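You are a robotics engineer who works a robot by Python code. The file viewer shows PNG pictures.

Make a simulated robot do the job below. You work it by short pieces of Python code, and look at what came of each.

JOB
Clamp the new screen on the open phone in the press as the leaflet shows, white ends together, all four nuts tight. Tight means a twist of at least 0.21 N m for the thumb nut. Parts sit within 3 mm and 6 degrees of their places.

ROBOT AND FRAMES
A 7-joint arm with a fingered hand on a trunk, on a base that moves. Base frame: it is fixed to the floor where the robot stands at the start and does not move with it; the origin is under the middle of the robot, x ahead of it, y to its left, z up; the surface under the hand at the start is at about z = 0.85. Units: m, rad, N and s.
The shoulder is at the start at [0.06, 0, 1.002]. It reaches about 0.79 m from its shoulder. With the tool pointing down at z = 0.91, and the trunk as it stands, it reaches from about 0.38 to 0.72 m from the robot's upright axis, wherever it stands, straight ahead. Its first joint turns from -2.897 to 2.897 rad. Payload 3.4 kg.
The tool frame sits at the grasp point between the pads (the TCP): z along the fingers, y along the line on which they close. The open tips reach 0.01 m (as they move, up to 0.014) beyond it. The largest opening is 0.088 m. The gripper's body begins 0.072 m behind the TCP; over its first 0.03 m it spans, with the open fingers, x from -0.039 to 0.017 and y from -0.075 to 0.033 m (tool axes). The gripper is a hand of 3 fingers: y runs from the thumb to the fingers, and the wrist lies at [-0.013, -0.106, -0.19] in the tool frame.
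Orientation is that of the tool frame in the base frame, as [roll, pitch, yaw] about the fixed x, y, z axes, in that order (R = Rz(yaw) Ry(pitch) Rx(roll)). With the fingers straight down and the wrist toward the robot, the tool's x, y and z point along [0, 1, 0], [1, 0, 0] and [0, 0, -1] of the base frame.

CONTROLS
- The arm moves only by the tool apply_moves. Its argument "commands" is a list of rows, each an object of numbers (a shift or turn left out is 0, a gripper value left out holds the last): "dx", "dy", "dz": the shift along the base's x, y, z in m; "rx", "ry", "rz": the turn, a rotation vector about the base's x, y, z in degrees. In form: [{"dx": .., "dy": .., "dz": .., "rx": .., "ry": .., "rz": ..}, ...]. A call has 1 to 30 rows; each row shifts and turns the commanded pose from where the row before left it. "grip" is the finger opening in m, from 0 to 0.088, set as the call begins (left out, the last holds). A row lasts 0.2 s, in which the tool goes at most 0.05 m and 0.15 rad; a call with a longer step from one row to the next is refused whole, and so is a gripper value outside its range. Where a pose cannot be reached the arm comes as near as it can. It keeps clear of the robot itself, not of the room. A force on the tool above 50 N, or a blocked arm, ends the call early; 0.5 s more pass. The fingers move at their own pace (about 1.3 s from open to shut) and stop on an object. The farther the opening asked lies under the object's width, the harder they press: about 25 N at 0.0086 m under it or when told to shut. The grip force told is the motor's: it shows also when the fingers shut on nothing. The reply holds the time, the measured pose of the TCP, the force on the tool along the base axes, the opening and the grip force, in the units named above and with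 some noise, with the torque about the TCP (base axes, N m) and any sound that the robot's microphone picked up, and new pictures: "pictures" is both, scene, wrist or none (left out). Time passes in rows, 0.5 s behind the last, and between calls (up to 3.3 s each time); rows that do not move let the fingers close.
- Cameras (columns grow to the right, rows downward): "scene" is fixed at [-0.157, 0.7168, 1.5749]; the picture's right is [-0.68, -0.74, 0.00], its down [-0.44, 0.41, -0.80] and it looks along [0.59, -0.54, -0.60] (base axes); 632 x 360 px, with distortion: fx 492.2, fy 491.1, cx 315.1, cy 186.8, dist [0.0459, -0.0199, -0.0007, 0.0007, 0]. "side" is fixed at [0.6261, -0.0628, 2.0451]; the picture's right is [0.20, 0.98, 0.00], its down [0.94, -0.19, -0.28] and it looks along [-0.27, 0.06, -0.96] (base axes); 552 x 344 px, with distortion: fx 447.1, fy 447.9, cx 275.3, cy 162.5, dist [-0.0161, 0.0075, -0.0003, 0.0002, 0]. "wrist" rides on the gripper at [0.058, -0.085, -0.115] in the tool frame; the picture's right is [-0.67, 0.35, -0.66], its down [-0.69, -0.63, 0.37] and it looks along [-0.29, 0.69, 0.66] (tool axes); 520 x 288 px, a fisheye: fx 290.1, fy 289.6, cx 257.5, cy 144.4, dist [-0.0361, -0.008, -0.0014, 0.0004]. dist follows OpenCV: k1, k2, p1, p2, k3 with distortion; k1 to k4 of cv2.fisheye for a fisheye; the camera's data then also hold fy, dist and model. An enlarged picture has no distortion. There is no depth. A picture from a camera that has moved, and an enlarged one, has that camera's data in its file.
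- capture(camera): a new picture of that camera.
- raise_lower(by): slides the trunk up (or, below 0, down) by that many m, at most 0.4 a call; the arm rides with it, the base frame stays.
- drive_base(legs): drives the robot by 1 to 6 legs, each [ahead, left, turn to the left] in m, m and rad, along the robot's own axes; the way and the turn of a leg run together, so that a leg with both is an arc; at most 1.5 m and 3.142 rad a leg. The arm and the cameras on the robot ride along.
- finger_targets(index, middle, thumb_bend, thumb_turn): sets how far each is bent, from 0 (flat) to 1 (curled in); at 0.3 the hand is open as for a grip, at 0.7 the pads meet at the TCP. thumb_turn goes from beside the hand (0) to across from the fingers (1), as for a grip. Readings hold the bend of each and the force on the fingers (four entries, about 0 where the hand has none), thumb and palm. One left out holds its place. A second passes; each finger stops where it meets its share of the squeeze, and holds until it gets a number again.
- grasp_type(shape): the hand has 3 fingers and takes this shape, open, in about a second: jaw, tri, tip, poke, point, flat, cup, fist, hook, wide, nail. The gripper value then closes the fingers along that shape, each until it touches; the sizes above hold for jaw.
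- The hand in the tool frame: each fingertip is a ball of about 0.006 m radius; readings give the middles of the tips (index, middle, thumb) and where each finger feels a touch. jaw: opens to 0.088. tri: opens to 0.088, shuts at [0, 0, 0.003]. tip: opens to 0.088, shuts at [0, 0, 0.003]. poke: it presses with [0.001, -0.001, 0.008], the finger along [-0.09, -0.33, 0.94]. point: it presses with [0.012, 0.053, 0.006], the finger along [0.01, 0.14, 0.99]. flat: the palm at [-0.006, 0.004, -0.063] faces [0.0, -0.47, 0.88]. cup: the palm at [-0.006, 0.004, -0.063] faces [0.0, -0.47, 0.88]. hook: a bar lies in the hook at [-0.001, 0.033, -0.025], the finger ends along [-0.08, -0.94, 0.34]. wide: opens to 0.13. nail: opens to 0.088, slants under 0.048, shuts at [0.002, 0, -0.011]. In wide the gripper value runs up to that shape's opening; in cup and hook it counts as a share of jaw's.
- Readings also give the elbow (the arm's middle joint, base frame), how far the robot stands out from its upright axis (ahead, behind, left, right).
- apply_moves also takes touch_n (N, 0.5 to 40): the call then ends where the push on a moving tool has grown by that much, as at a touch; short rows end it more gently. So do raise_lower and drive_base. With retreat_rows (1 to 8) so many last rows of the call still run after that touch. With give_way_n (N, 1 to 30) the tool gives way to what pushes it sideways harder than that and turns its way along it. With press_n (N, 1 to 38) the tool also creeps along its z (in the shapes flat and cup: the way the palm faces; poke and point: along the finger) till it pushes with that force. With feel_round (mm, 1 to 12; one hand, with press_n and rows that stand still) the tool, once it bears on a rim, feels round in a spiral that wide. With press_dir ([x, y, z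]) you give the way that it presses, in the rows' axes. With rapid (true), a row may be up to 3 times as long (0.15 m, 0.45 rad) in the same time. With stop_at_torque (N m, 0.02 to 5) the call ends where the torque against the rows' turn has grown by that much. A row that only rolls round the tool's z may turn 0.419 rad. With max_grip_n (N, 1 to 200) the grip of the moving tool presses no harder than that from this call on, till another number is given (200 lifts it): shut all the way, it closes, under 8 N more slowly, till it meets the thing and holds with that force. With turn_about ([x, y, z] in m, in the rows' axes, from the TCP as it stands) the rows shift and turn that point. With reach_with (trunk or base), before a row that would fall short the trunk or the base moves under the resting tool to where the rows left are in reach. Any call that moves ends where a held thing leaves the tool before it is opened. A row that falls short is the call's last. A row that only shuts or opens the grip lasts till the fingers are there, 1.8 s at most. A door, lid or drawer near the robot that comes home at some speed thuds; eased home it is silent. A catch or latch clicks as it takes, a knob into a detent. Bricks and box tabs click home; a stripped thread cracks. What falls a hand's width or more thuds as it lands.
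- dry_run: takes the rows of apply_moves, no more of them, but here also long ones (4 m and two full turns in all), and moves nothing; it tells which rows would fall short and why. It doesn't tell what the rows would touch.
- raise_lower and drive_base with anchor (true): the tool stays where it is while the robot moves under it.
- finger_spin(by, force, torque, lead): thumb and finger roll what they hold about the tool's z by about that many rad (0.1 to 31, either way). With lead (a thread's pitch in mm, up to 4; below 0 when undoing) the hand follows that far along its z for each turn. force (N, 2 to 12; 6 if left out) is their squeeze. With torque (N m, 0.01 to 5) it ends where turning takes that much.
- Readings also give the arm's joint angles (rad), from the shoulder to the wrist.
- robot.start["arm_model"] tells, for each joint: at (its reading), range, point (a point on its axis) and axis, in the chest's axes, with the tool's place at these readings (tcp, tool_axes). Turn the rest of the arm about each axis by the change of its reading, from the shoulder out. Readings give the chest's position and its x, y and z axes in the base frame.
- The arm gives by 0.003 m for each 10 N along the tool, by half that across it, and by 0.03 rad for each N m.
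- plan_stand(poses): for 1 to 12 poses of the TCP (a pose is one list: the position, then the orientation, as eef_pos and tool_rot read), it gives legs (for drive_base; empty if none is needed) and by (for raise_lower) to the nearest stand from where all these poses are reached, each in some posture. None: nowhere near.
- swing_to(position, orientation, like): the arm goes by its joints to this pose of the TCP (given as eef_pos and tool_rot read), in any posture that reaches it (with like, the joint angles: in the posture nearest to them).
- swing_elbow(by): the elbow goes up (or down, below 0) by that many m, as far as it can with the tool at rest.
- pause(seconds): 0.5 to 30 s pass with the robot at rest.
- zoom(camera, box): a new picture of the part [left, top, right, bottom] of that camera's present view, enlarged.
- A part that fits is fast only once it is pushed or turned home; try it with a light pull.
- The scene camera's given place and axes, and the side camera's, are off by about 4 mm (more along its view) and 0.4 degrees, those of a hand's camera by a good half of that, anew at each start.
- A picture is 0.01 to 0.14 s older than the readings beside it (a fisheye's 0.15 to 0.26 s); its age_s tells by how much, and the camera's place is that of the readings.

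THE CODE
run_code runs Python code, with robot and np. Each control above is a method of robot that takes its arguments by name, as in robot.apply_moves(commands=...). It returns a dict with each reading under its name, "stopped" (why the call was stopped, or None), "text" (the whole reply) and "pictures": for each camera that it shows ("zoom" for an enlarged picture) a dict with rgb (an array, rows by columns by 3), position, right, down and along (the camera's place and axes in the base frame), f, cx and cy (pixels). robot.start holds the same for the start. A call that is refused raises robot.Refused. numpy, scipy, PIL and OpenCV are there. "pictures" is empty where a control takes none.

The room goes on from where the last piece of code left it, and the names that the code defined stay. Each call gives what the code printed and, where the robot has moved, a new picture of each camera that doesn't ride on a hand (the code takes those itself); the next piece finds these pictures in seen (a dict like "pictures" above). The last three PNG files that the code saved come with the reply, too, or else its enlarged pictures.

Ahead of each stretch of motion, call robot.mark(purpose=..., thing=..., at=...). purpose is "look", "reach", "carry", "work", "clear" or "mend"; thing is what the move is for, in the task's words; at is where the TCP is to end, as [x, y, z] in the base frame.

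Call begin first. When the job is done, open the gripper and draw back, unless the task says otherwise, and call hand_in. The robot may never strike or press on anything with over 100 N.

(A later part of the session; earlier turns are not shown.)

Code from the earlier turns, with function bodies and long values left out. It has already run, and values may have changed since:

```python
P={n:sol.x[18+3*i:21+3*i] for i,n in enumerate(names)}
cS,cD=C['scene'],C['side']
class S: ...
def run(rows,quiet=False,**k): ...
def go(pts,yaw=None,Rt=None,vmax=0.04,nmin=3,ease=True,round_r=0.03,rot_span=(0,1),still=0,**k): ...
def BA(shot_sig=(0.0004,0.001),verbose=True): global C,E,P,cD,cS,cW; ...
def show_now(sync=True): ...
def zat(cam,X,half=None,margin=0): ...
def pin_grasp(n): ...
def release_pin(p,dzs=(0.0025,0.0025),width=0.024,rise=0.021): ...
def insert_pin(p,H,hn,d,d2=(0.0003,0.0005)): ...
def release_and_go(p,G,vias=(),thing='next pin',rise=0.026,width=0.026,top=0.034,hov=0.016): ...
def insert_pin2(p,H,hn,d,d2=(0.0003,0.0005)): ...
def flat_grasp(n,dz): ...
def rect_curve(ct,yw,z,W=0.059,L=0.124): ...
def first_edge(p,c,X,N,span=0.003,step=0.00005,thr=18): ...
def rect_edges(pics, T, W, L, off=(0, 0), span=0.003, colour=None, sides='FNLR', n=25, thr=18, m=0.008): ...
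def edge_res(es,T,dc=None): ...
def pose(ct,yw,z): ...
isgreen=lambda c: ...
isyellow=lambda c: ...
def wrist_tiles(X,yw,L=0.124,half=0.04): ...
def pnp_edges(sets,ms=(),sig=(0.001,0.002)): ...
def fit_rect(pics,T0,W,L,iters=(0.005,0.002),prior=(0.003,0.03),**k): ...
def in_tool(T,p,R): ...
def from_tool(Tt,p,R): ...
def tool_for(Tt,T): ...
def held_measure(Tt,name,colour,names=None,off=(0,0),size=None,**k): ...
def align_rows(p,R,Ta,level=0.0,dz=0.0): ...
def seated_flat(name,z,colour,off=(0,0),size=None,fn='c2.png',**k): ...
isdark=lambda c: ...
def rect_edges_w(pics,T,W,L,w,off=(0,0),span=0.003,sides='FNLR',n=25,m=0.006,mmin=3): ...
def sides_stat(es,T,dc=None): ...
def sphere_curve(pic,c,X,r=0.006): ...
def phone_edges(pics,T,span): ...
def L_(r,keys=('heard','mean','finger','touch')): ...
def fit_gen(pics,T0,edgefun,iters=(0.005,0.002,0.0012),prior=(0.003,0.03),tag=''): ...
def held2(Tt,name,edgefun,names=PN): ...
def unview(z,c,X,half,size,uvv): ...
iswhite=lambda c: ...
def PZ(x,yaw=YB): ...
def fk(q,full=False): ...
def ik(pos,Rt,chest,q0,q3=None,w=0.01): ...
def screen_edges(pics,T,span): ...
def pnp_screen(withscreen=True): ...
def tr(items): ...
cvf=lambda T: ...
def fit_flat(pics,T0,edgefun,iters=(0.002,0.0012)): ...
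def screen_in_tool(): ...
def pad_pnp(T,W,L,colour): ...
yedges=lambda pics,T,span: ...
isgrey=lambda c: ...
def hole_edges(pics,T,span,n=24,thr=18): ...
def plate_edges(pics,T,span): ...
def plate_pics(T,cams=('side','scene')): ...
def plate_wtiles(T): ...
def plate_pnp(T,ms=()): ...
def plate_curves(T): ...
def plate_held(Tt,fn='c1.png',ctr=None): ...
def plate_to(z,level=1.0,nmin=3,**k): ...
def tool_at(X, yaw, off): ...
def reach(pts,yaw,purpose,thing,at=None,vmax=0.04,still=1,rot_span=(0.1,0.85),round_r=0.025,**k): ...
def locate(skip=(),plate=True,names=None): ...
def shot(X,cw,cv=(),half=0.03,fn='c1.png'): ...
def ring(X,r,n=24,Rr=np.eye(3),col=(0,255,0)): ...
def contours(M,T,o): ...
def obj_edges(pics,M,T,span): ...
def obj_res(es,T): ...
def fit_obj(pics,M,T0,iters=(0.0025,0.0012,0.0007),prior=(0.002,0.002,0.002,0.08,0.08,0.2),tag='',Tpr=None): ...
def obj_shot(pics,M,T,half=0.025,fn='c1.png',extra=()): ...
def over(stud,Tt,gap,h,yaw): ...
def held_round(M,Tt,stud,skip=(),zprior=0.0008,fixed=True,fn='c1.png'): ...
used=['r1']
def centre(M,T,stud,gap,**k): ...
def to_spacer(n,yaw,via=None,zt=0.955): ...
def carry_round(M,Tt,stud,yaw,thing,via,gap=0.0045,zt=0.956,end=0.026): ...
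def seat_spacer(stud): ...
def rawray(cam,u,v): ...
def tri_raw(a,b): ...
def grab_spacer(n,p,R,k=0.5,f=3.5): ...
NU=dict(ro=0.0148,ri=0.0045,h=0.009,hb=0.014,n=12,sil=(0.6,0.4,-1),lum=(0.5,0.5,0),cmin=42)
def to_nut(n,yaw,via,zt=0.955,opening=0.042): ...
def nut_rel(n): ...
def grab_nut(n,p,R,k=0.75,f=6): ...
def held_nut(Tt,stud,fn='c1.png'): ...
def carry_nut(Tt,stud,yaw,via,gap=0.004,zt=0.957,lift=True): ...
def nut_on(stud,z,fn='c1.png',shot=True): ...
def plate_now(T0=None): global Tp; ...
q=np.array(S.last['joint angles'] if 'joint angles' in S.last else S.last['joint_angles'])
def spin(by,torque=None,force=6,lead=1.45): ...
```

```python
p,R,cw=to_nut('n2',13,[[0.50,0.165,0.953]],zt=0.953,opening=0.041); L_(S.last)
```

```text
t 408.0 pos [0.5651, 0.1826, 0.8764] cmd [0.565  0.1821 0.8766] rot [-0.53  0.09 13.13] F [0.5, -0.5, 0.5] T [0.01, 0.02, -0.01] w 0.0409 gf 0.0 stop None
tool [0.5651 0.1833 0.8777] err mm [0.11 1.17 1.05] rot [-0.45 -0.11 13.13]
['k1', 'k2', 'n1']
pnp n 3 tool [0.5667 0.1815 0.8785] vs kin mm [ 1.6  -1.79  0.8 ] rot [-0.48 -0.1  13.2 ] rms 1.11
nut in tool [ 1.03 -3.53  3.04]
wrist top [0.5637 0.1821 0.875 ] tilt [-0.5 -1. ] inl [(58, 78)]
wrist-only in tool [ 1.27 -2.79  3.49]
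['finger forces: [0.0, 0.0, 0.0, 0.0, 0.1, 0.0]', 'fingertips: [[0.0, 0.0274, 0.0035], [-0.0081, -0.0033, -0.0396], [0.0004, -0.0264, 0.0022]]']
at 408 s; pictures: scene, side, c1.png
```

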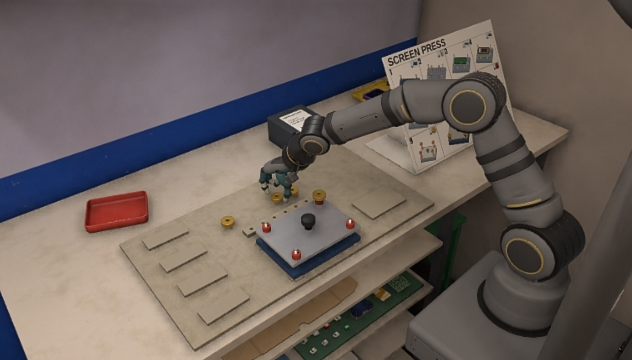

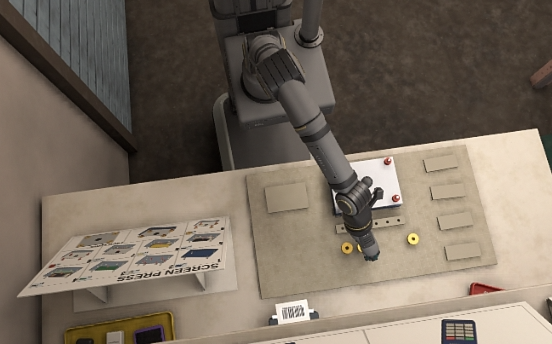

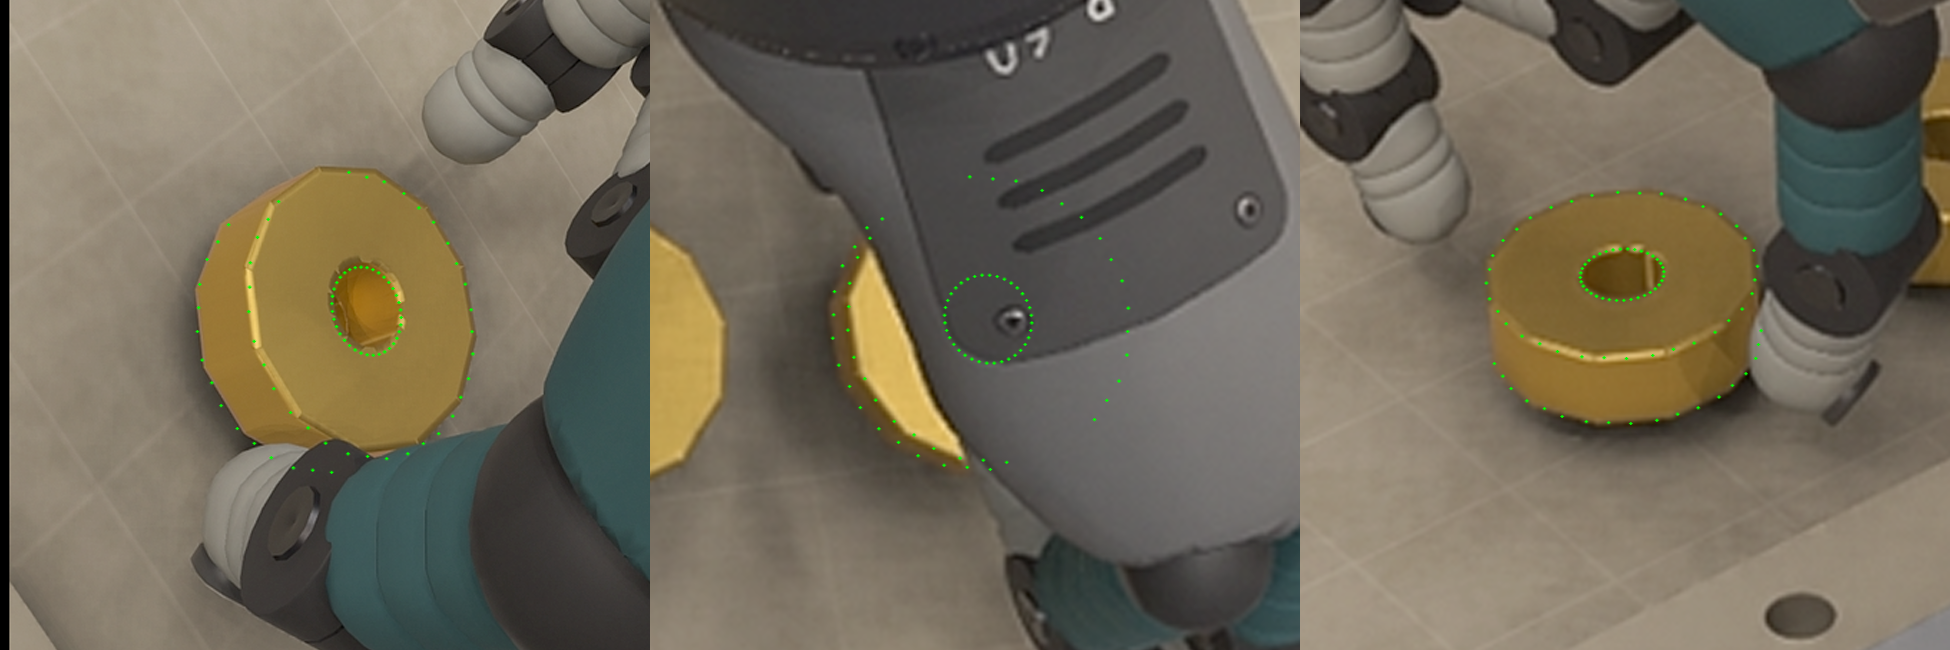

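```python
ON=np.array([-0.0002,-0.0026,-0.0016])
Tt=grab_nut('n2',p,R); used.append('n2')
```

```text
t 409.5 pos [0.5636, 0.1833, 0.8722] cmd [0.5641 0.1828 0.8719] rot [-0.53  0.09 13.13] F [0.0, -0.1, -0.6] T [-0.04, -0.01, 0.0] w 0.0237 gf 5.0 stop None
['mean force: [-0.16, -0.01, -0.01]', 'finger forces: [4.0, 0.1, 0.1, 0.1, 4.1, 0.1]', 'fingertips: [[-0.0004, 0.0164, 0.0037], [-0.008, -0.002, -0.0432], [-0.0006, -0.0203, 0.0027]]', 'touch: [[-0.0018, 0.0127, 0.0025], -, [-0.0014, -0.0159, 0.0027]]']
tool [0.5632 0.1822 0.8715] err mm [-0.94 -0.63 -0.46] rot [-0.46  0.   13.11]
wrist top [0.562  0.1798 0.8743] tilt [ 0.4 -1.9] inl [(53, 68)]
in tool [-2.1155 -1.6973 -2.7783]
at 410 s; pictures: scene, side, c1.png
```

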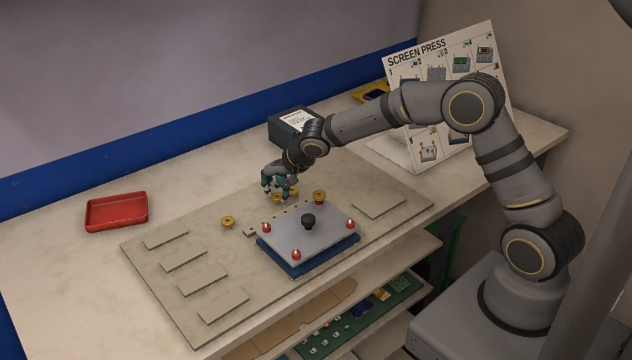

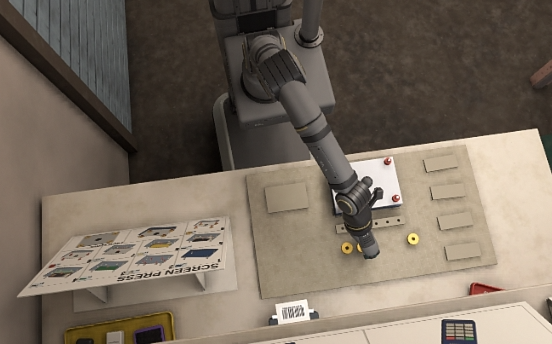

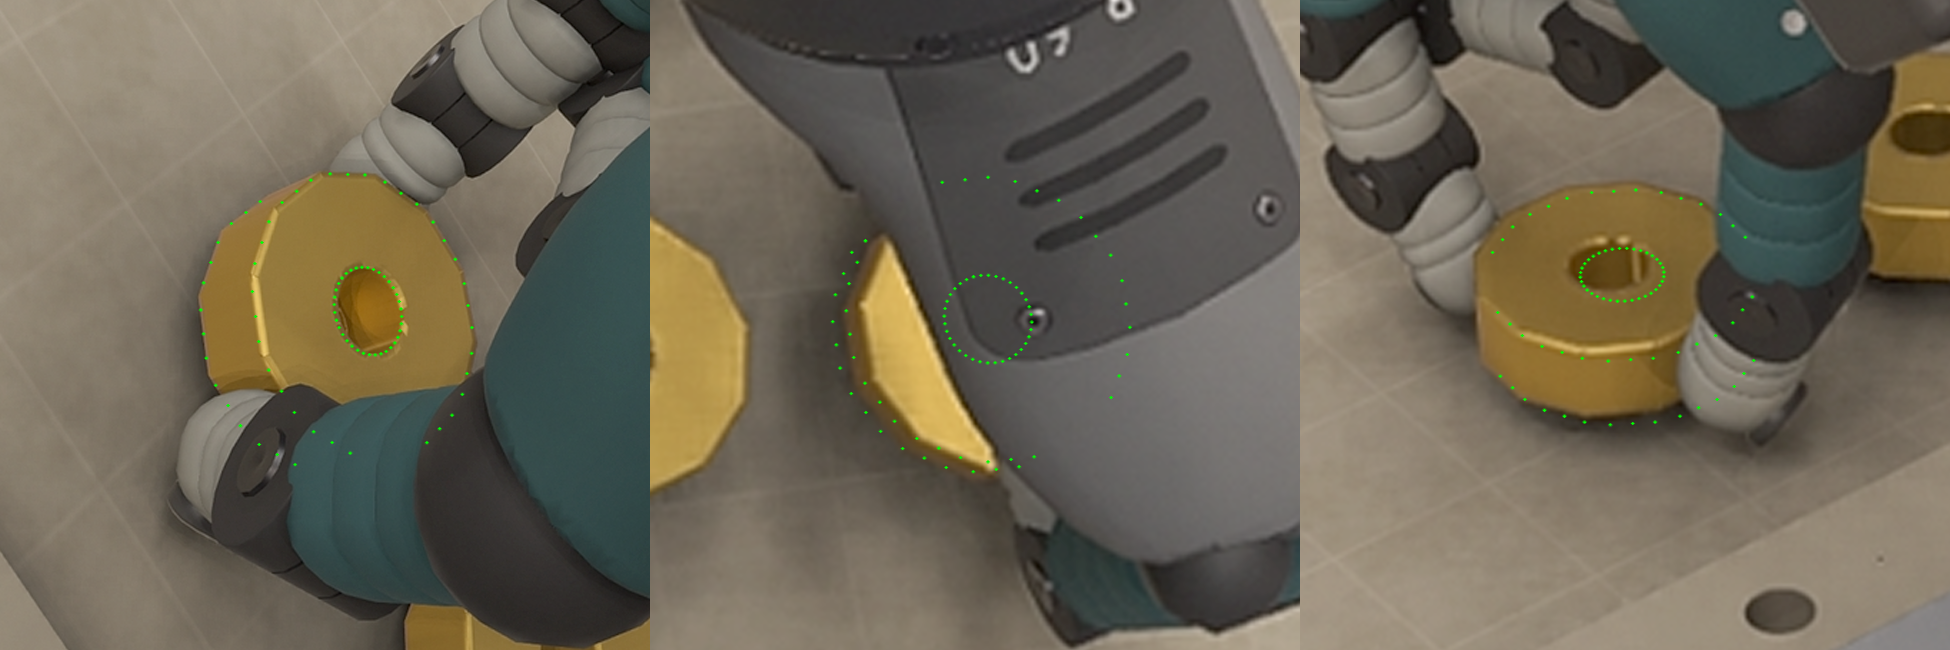

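```python
def lift_nut(Tt,stud):
    robot.mark(purpose='carry',thing='thumb nut',at=[float(P[stud][0]),float(P[stud][1]),0.931])
    go(S.p+[0,0,0.028],still=1); L_(S.last); show_now(False)
    T0=from_tool(Tt,S.tp,S.tR); X0=T0[1]
    pics=[(zat('wrist',X0-[0,0,0.007],half=0.045),cW),(zat('scene',X0),cS)]
    Tw=fit_obj(pics[:1],NU,T0,prior=(0.0012,0.0012,0.001,0.15,0.15,0.1),tag='wrist'); Tt=in_tool(Tw,S.tp,S.tR); print(Tt[1]*1000)
    obj_shot(pics,NU,Tw,half=0.035)
    return Tt
Tt=lift_nut(Tt,'sNL')
```

```text
t 410.7 pos [0.5621, 0.1825, 0.901] cmd [0.5641 0.1828 0.8999] rot [-0.52 -0.03 13.13] F [-0.2, 0.0, -0.1] T [0.01, 0.0, -0.01] w 0.0248 gf 3.1 stop None
['finger forces: [2.9, 0.0, 0.1, 0.0, 2.8, 0.1]', 'fingertips: [[-0.0004, 0.0164, 0.0037], [-0.0074, -0.0031, -0.0464], [0.0, -0.02, 0.0028]]', 'touch: [[-0.0016, 0.0127, 0.0023], -, [-0.0012, -0.0163, 0.0017]]']
tool [0.5646 0.1828 0.901 ] err mm [0.5  0.01 1.1 ] rot [-0.51 -0.13 13.05]
wrist top [0.5639 0.1803 0.9033] tilt [ 1.4 -1.8] inl [(52, 68)]
[-2.3217 -1.2232 -2.2202]
at 411 s; pictures: scene, side, c1.png
```

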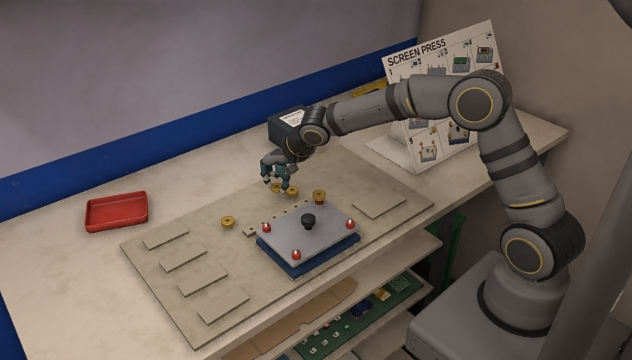

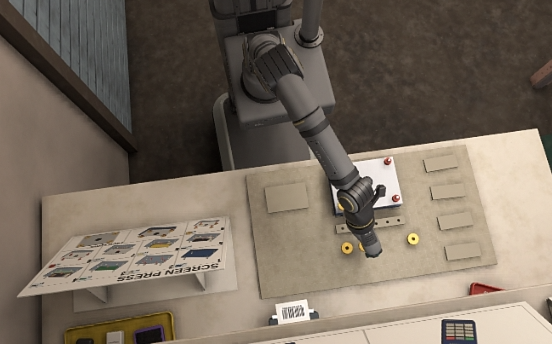

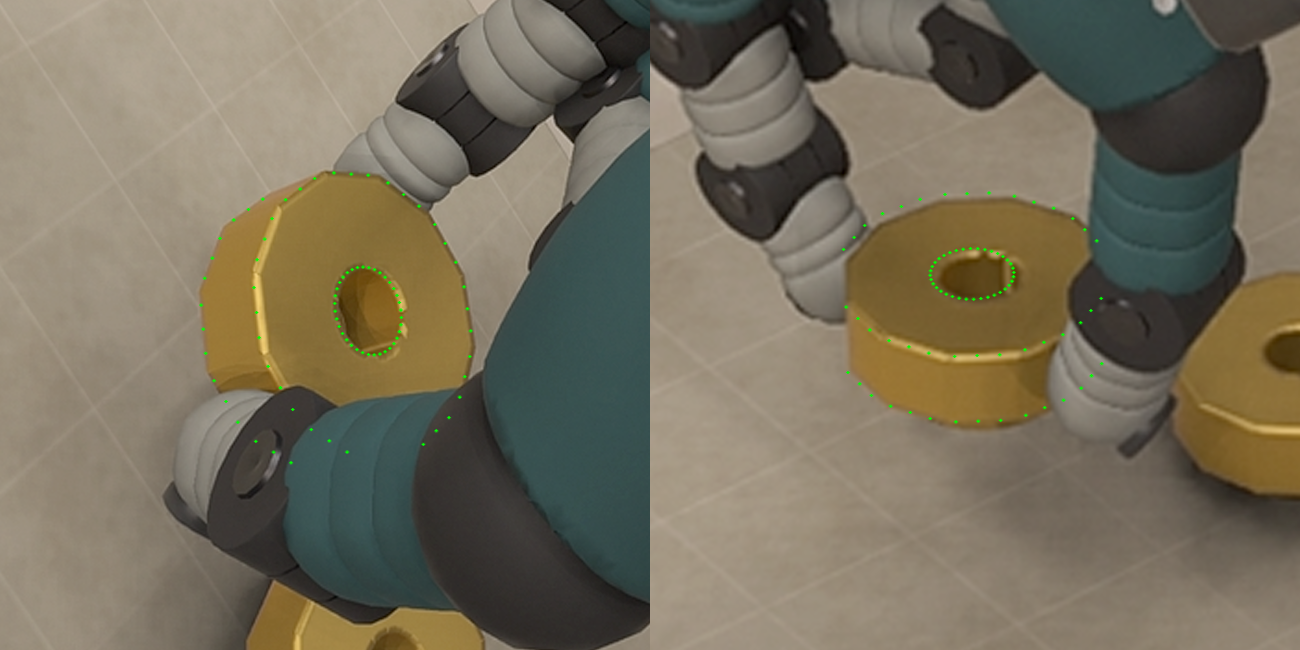

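```python
def carry_nut(Tt,stud,yaw,via,gap=0.003,zt=0.957,**k):
    tg=over(stud,Tt,gap,0.014,yaw)
    d=(tg-S.p)*[1,1,0]; d/=np.linalg.norm(d)
    reach(via+[[tg[0]-0.003*d[0],tg[1]-0.003*d[1],zt],tg],yaw,None,None,vmax=0.04,round_r=0.02,still=2,**k); L_(S.last)
    return held_nut(Tt,stud)
p,R,Tw,Tj=carry_nut(Tt,'sNL',18,[[0.525,0.207,0.955]],grip=0.0,max_grip_n=6)
```

```text
t 413.4 pos [0.3629, 0.2982, 0.939] cmd [0.3625 0.2983 0.9382] rot [-0.45 -0.11 18.35] F [0.8, 0.1, -0.5] T [-0.02, 0.01, -0.01] w 0.0258 gf 3.5 stop None
tool [0.3625 0.2993 0.9387] err mm [0.02 0.96 0.5 ] rot [-0.31 -0.06 18.2 ]
['mean force: [0.14, 0.43, -0.81]', 'finger forces: [2.4, 0.0, 0.1, 0.0, 2.3, 0.0]', 'fingertips: [[-0.0004, 0.0164, 0.0037], [-0.0082, -0.0036, -0.0454], [-0.0016, -0.0201, 0.0021]]', 'touch: [[-0.0009, 0.013, 0.0022], -, [-0.0032, -0.0151, 0.0022]]']
['n1', 'n3']
pnp tool [0.3638 0.2985 0.9375] vs kin mm [ 1.28 -0.82 -1.22] rot [-0.27 -0.22 18.41] med 0.26 n 54
pnp tool [0.3639 0.2985 0.9375] vs kin mm [ 1.33 -0.81 -1.23] rot [-0.28 -0.21 18.41] med 0.17 n 50
{'F': 6, 'N': 8, 'L': 20, 'R': 0, 'tFL': 2, 'tFR': 0, 'tNL': 4, 'tNR': 0}
wrist top [0.3631 0.295  0.9411] tilt [2.5 0.4] inl [(52, 69)]
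joint top [0.3618 0.2955 0.9423] tilt [3.1 1.2] inl [(39, 68), (18, 39), (63, 81)]
bottom vs stud top mm [ 0.94 -0.12  3.61] in tool [-3.06 -1.79 -3.54] yaw 31.5
bottom vs stud top mm [-0.6   0.58  4.88] in tool [-2.14 -2.89 -4.8 ] yaw 29.7
at 413 s; pictures: scene, side, c1.png
```

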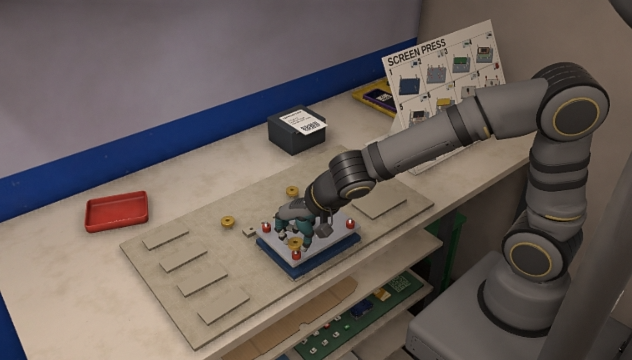

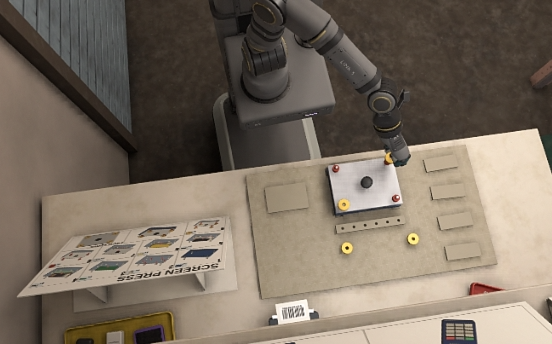

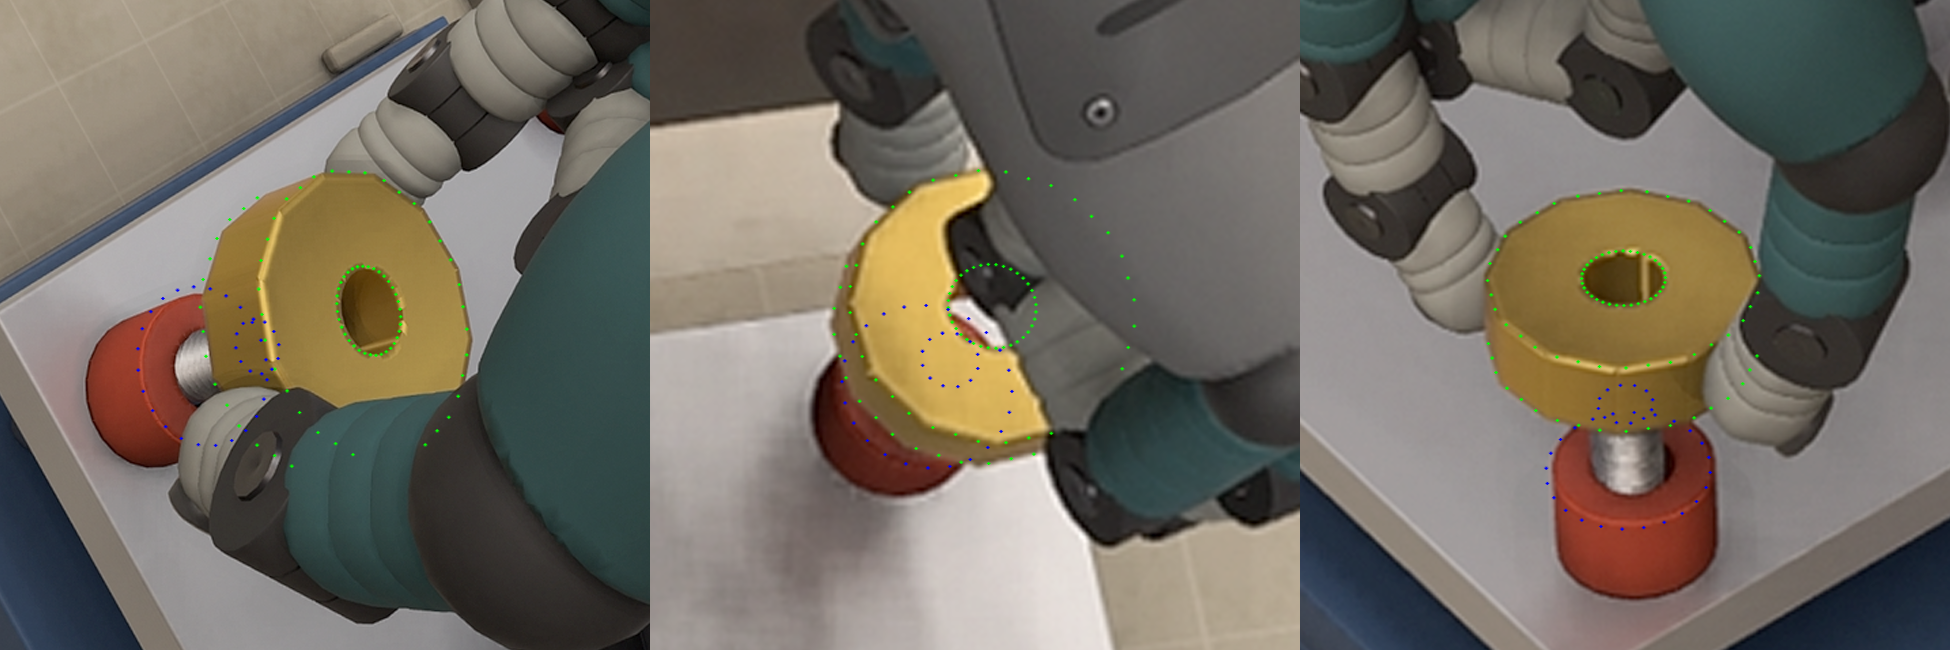

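```python
Tt=in_tool(Tj,p,R)
run([dict(dx=0.0004,dy=-0.0003,dz=-0.002),dict(dz=-0.002)]+[dict(dz=-0.0015)]*3+[dict(dz=-0.001)]*2+[dict(dx=0)]*2,touch_n=2.5); L_(S.last); show_now(S.last['stopped'] is not None)
p,R,Tw,Tj=held_nut(Tt,'sNL')
```

```text
t 415.4 pos [0.3634, 0.2981, 0.9297] cmd [0.3629 0.298  0.9277] rot [-0.45 -0.11 18.35] F [0.2, 1.5, -1.0] T [0.0, 0.02, -0.02] w 0.025 gf 2.9 stop stopped in row 8: the force on the tool changed by as much as was asked; the commanded pose now lies on the row's line, as far along as the tool got
['finger forces: [2.7, 0.1, 0.0, 0.0, 2.5, 0.0]', 'fingertips: [[-0.0004, 0.0164, 0.0037], [-0.0082, -0.0036, -0.0454], [0.0005, -0.0183, 0.0018]]', 'touch: [[-0.0005, 0.0141, 0.0032], -, [-0.0018, -0.0152, 0.0025]]']
tool [0.3627 0.2982 0.9304] err mm [-0.17  0.16  2.62] rot [-0.35 -0.11 18.18]
[]
pnp tool [0.3622 0.2989 0.9312] vs kin mm [-0.57  0.78  0.84] rot [ 0.21 -0.21 17.63] med 0.93 n 47
pnp tool [0.362  0.2991 0.9312] vs kin mm [-0.72  0.95  0.81] rot [-0.12  0.1  17.54] med 0.98 n 48
{'F': 7, 'N': 6, 'L': 18, 'R': 0, 'tFL': 6, 'tFR': 4, 'tNL': 1, 'tNR': 0}
wrist top [0.3611 0.296  0.9343] tilt [-0.5 -0. ] inl [(52, 68)]
joint top [0.3623 0.2958 0.9326] tilt [ 0.1 -1.9] inl [(42, 63), (26, 34), (38, 72)]
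bottom vs stud top mm [-1.    0.2  -3.14] in tool [-2.65 -1.85 -3.14] yaw 29.8
bottom vs stud top mm [ 0.71  0.04 -4.89] in tool [-3.3  -0.74 -1.38] yaw 32.5
at 416 s; pictures: scene, side, c1.png
```

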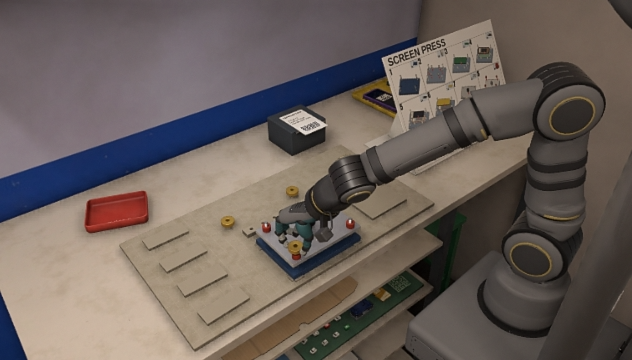

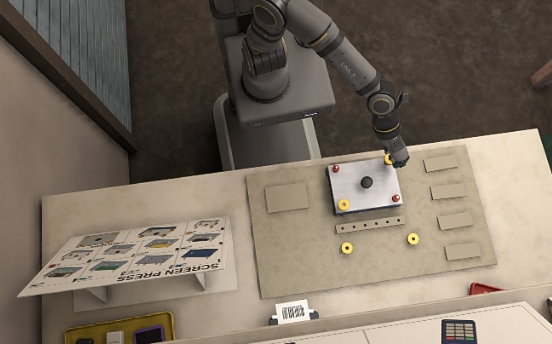

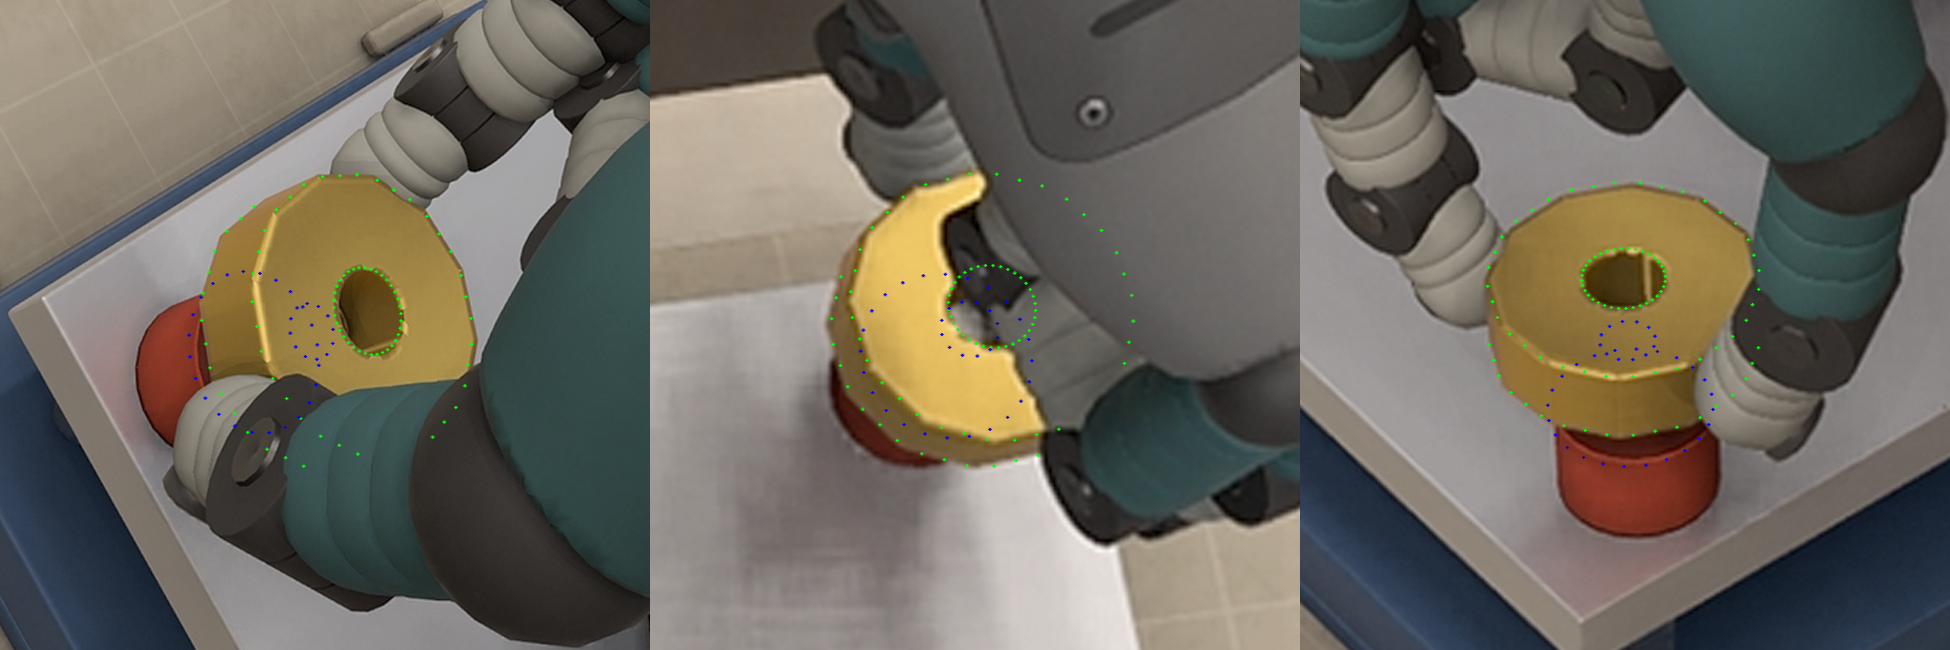

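```python
robot.mark(purpose='work',thing='thumb nut',at=[0.364,0.297,0.9265])
run([dict(dz=-0.0006),dict(dx=0),dict(dx=0)]); L_(S.last)
spin(2.3,0.08)
p,R,Tn=nut_on('sNL',0.932)
print('kin',(S.tR.T@(Tn[1]-S.tp)*1000).round(2))
```

```text
t 416.6 pos [0.3633, 0.2982, 0.9297] cmd [0.3627 0.2982 0.9298] rot [-0.43 -0.22 18.35] F [0.8, 2.2, -1.6] T [-0.02, -0.02, -0.02] w 0.0232 gf 6.4 stop None
['mean force: [0.31, 2.22, -1.23]', 'finger forces: [5.5, 0.1, 0.0, 0.0, 5.0, 0.1]', 'fingertips: [[0.0007, 0.0172, 0.0035], [-0.0068, -0.002, -0.0482], [0.0005, -0.0183, 0.0018]]', 'touch: [[-0.0016, 0.014, 0.0041], -, [-0.0008, -0.0133, 0.0022]]']
['time_s: 427.5', 'eef_pos: [0.3634, 0.2982, 0.9299]', 'wrist_force: [0.2, 0.6, 1.0]', 'wrist_torque: [-0.04, 0.0, 0.02]', 'grip_width: 0.0288', 'grasp_force: 0.0', 'finger forces: [0.0, 0.1, 0.1, 0.0, 0.0, 0.0]', 'fingertips: [[0.0073, 0.02, 0.0038], [-0.0084, -0.0019, -0.0417], [-0.007, -0.0208, 0.0025]]', 'joint angles: [-0.148, 0.04, 0.628, 2.108, -0.656, 0.494, 0.953]', 'fingers rolled: 2.321', 'strokes: 5'] None
tool [0.363  0.2978 0.9299] err mm [ 0.22 -0.39  0.11] rot [-0.36 -0.12 18.19]
[]
pnp tool [0.3628 0.2988 0.9294] vs kin mm [-0.19  1.04 -0.51] rot [-0.67  0.43 17.62] med 0.52 n 35
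pnp tool [0.3631 0.2988 0.9292] vs kin mm [ 0.13  0.97 -0.71] rot [-0.74  0.49 17.52] med 0.62 n 38
{'F': 6, 'N': 6, 'L': 15, 'R': 0, 'tFL': 0, 'tFR': 5, 'tNL': 0, 'tNR': 0}
sNL nut top z 0.93198 xy [0.16 0.17] tilt [-0.4 -0.5] yaw 28.0 in tool [-2.49 -1.71 -2.77] n 103
kin [-1.57 -1.28 -2.1 ]
at 428 s; pictures: scene, side, c1.png
```

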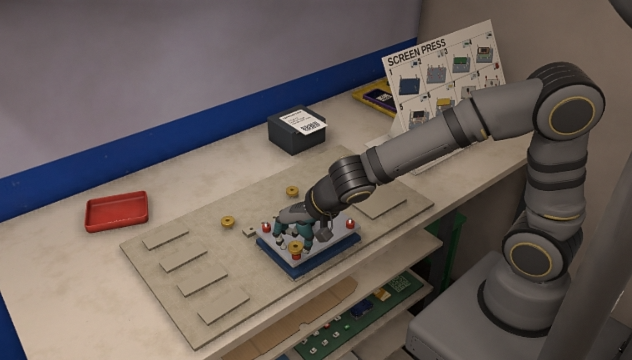

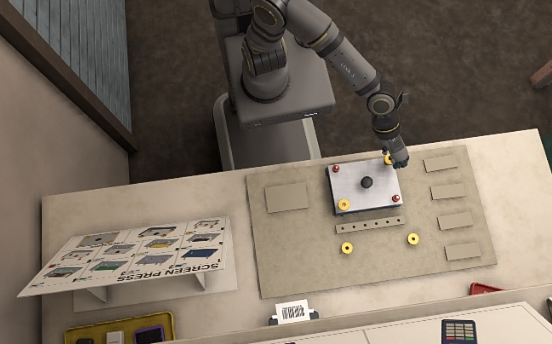

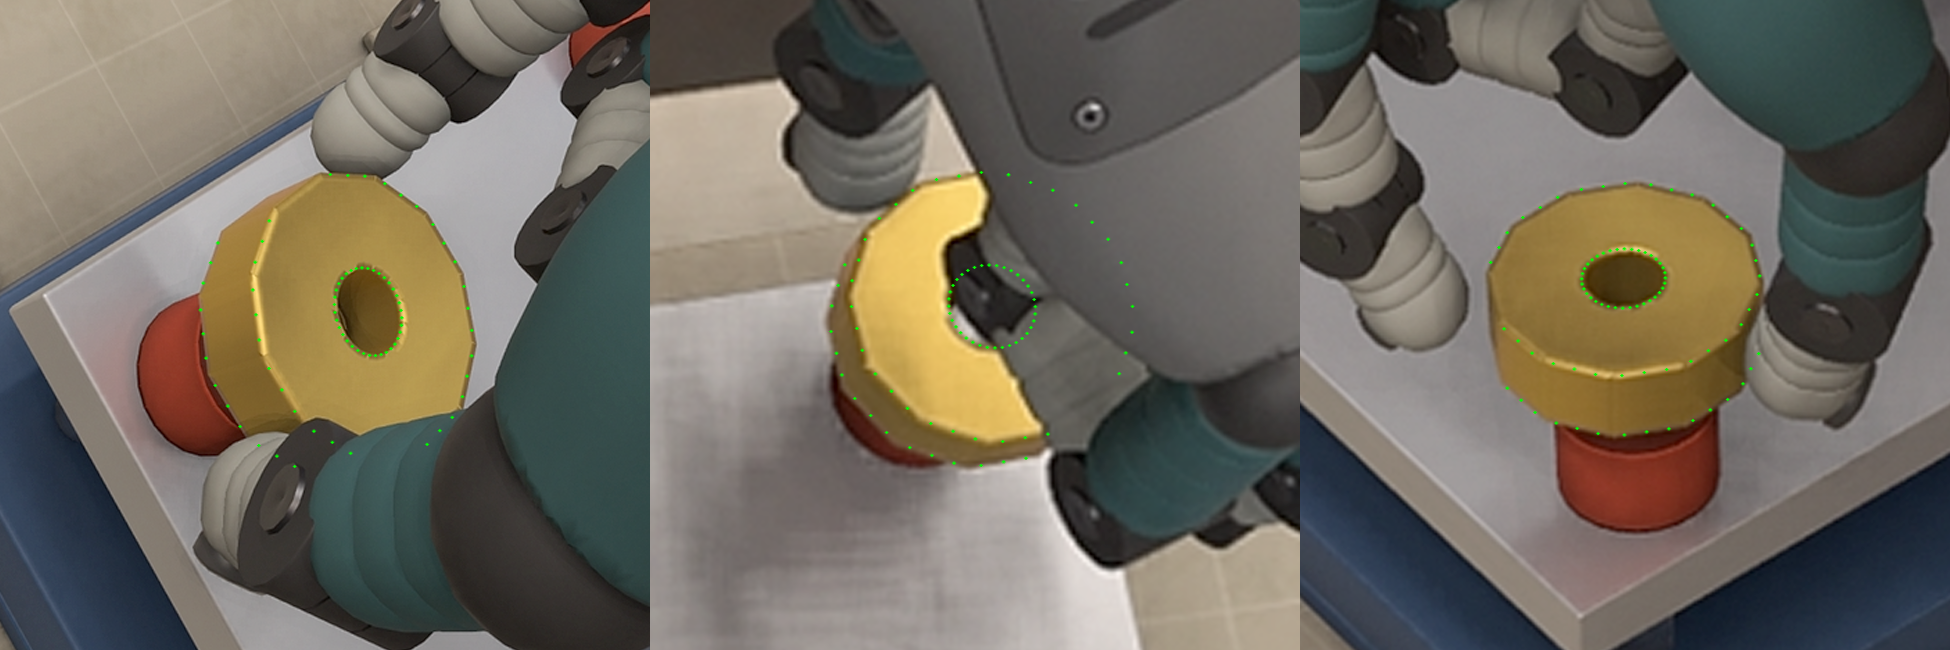

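```python
run([dict(dx=0.001,dy=-0.0012)])
spin(15.5,0.08)
p,R,Tn=nut_on('sNL',0.9284)
print('kin',(S.tR.T@(Tn[1]-S.tp)*1000).round(2))
plate_now()
```

```text
t 428.1 pos [0.3633, 0.2988, 0.9298] cmd [0.364  0.2966 0.9299] rot [-0.45 -0.11 18.35] F [-0.1, -0.2, 0.0] T [-0.03, 0.01, 0.04] w 0.031 gf 0.1 stop None
['time_s: 481.9', 'eef_pos: [0.3632, 0.2977, 0.9248]', 'wrist_force: [-0.4, 0.1, 0.3]', 'mean force: [-0.21, 0.14, 0.01]', 'wrist_torque: [0.0, 0.02, 0.0]', 'grip_width: 0.0261', 'grasp_force: 0.1', 'finger forces: [0.1, 0.0, 0.1, 0.0, 0.1, 0.1]', 'fingertips: [[0.0068, 0.0193, 0.004], [-0.007, -0.0023, -0.0429], [-0.0059, -0.0219, 0.0027]]', 'joint angles: [-0.148, 0.049, 0.625, 2.114, -0.675, 0.483, 0.969]', 'fingers rolled: 15.568', 'strokes: 26'] None
tool [0.3647 0.2971 0.9248] err mm [ 0.77  0.56 -5.07] rot [-0.32 -0.1  18.24]
['n3']
pnp tool [0.3647 0.2966 0.9243] vs kin mm [-0.07 -0.51 -0.46] rot [-0.29  0.11 18.51] med 0.52 n 36
pnp tool [0.3647 0.2965 0.9243] vs kin mm [-0.03 -0.65 -0.52] rot [-0.29  0.1  18.52] med 0.21 n 39
{'F': 6, 'N': 8, 'L': 14, 'R': 0, 'tFL': 3, 'tFR': 0, 'tNL': 0, 'tNR': 0}
sNL nut top z 0.92629 xy [ 1.37 -0.88] tilt [-0.4 -1. ] yaw 0.7 in tool [-1.17 -1.73 -1.99] n 111
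kin [-1.79 -1.95 -1.48]
plate fit [0.4085 0.2226 0.9016] rpy [ 0.09 -0.01 -3.64] {'F': (44, 56), 'N': (81, 84), 'L': (66, 78), 'R': (52, 55)}
plate top at studs {'tFL': np.float64(0.9017), 'tFR': np.float64(0.9015), 'tNL': np.float64(0.9017), 'tNR': np.float64(0.9015)}
at 482 s; pictures: scene, side, c1.png
```

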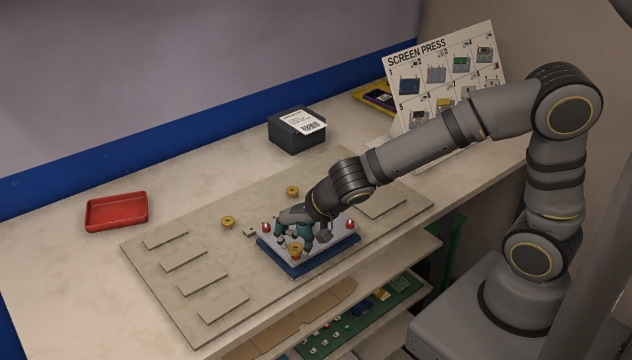

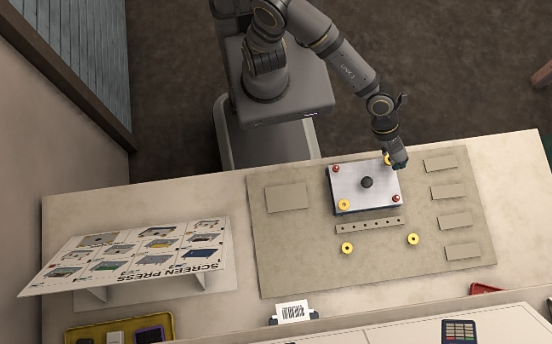

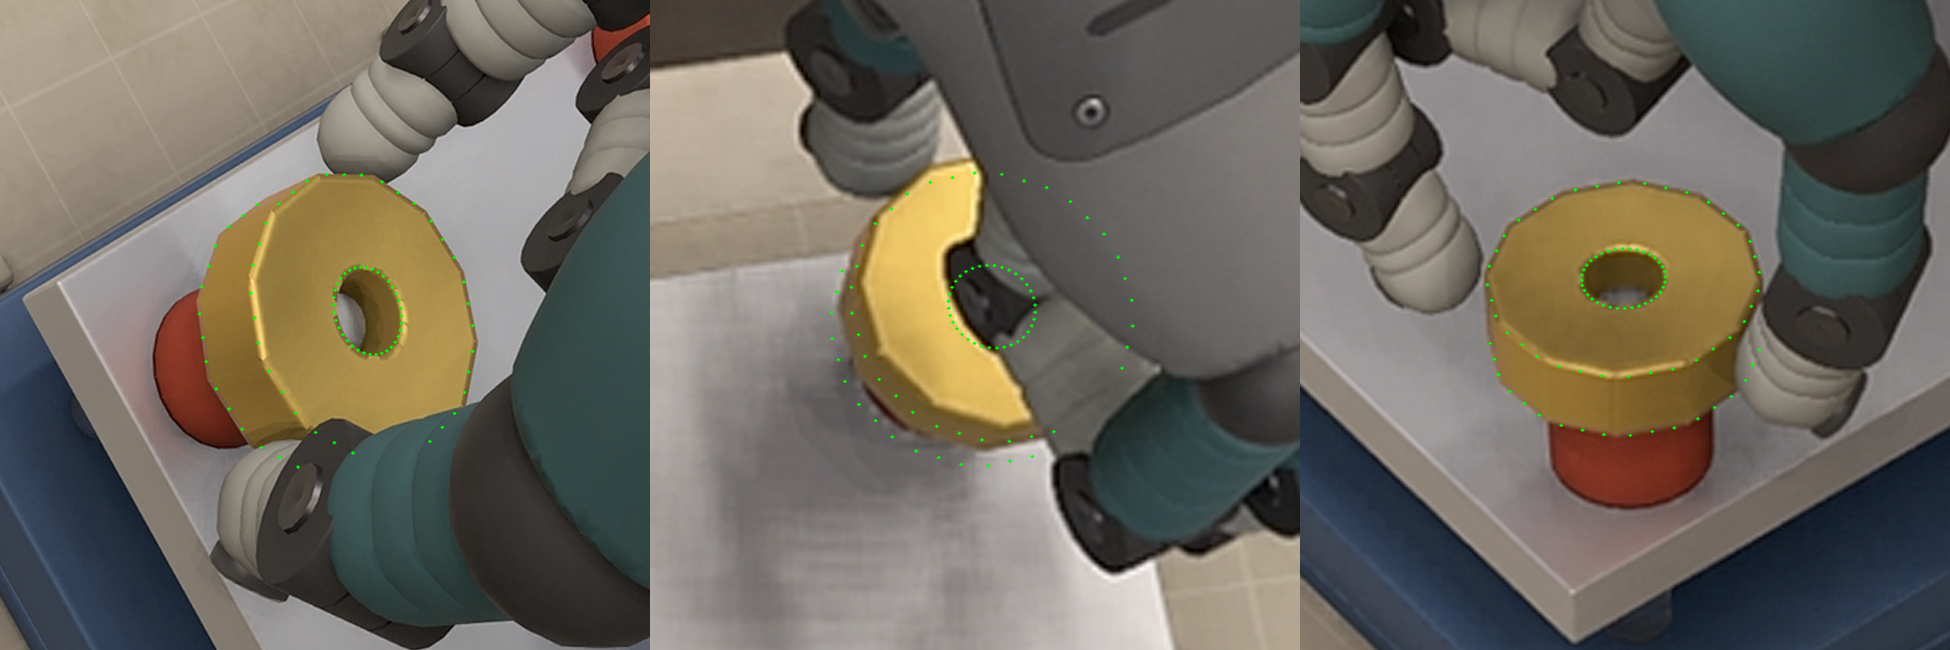

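```python
def nut_z(stud,z0=0.928,fn=None):
    X0=np.array([P[stud][0]+0.00015,P[stud][1]+0.00005,z0]); out={}
    pcs={'scene':[(zat('scene',X0),cS)],'side':[(zat('side',X0),cD)]}
    for nm in('scene','side'):
        best=None
        for a in(0,10,20):
            for dz in((-0.0012,0.0012) if nm=='scene' else (0,)):
                z=(z0+dz) if nm=='scene' else out['scene'][1][2]
                with contextlib.redirect_stdout(io.StringIO()):
                    try: T=fit_obj(pcs[nm],NU,pose(X0,np.radians(a),z),iters=(0.0015,0.0008,0.0006),prior=(0.00004,0.00004,0.003,0.002,0.002,0.3) if nm=='scene' else (0.001,0.001,0.00003,0.002,0.002,0.3))
                    except Exception: continue
                es=obj_edges(pcs[nm],NU,T,0.0006); sc=(np.abs(obj_res(es,T))<0.0002).sum() if es else 0
                if best is None or sc>best[0]: best=(sc,T)
        if best is None: continue
        out[nm]=T=best[1]
        print(stud,nm,'z',T[1][2].round(5),'xy',((T[1]-P[stud])[:2]*1000).round(2),'yaw',(np.degrees(np.arctan2(T[0][1,0],T[0][0,0]))%30).round(1),'n',best[0])
    if fn: obj_shot(pcs['scene']+pcs['side'],NU,out['scene'],half=0.03,fn=fn)
    return out['scene']
import io,contextlib
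Tn=nut_z('sNL',fn='c1.png'); nut_z('sFR',fn='c2.png');
```

```text
sNL scene z 0.9278 xy [0.16 0.2 ] yaw 0.5 n 59
sNL side z 0.9278 xy [0.12 0.62] yaw 0.3 n 17
sFR scene z 0.92648 xy [0.15 0.05] yaw 1.4 n 0
sFR side z 0.92648 xy [0.41 0.11] yaw 13.5 n 56
at 482 s; pictures: c1.png, c2.png
```

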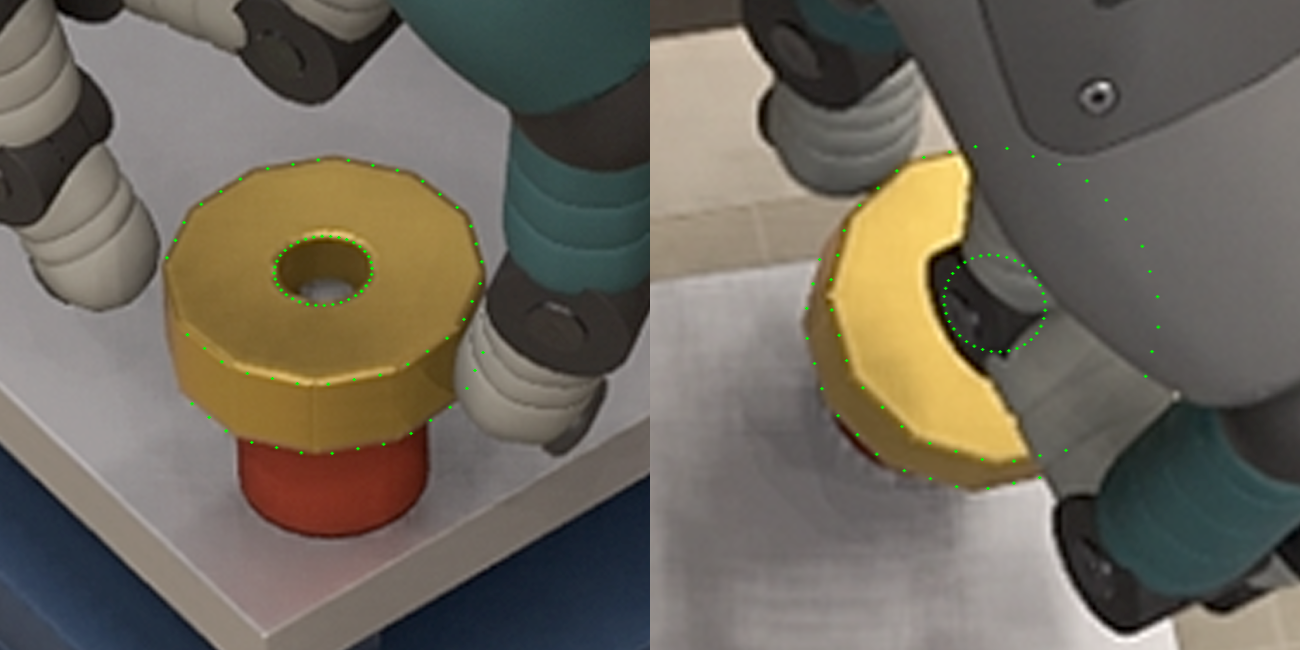

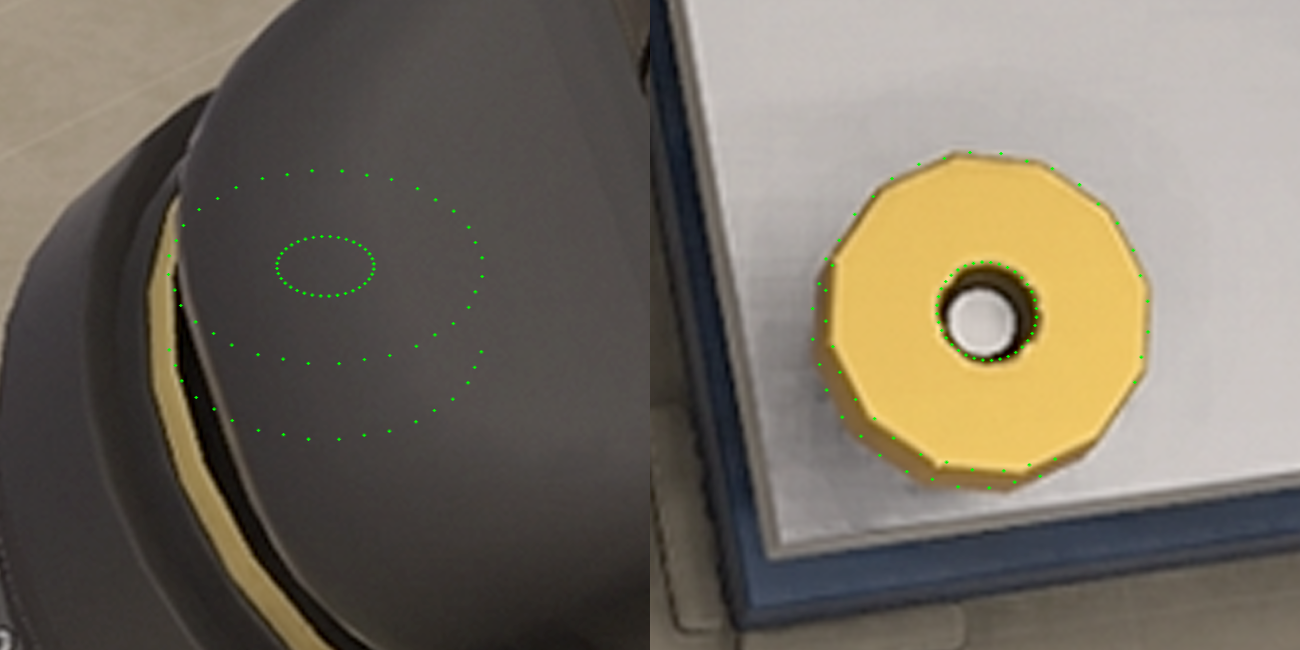

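```python
spin(2.0,0.06)
Tn=nut_z('sNL',fn='c1.png'); plate_now()
```

```text
['time_s: 493.0', 'eef_pos: [0.3632, 0.2977, 0.9248]', 'wrist_force: [-0.2, -0.7, -0.1]', 'mean force: [-0.22, 0.19, 0.16]', 'wrist_torque: [0.02, -0.01, -0.02]', 'grip_width: 0.0333', 'grasp_force: 0.0', 'finger forces: [0.0, 0.1, 0.1, 0.0, 0.0, 0.1]', 'fingertips: [[0.0064, 0.0208, 0.0042], [-0.0065, -0.0025, -0.0391], [-0.0051, -0.0237, 0.0016]]', 'joint angles: [-0.148, 0.049, 0.625, 2.114, -0.675, 0.483, 0.969]', 'fingers rolled: 1.902', 'strokes: 4', 'stopped: the twist at the wrist rose to the torque asked for'] the twist at the wrist rose to the torque asked for
tool [0.3646 0.2972 0.9248] err mm [-0.1   0.01 -0.  ] rot [-0.32 -0.1  18.24]
sNL scene z 0.92722 xy [0.17 0.1 ] yaw 27.8 n 61
sNL side z 0.92722 xy [-0.38 -0.55] yaw 27.2 n 13
plate fit [0.4086 0.2225 0.9014] rpy [ 0.08 -0.1  -3.62] {'F': (51, 56), 'N': (82, 83), 'L': (72, 76), 'R': (53, 55)}
plate top at studs {'tFL': np.float64(0.9016), 'tFR': np.float64(0.9014), 'tNL': np.float64(0.9014), 'tNR': np.float64(0.9012)}
at 493 s; pictures: scene, side, c1.png
```

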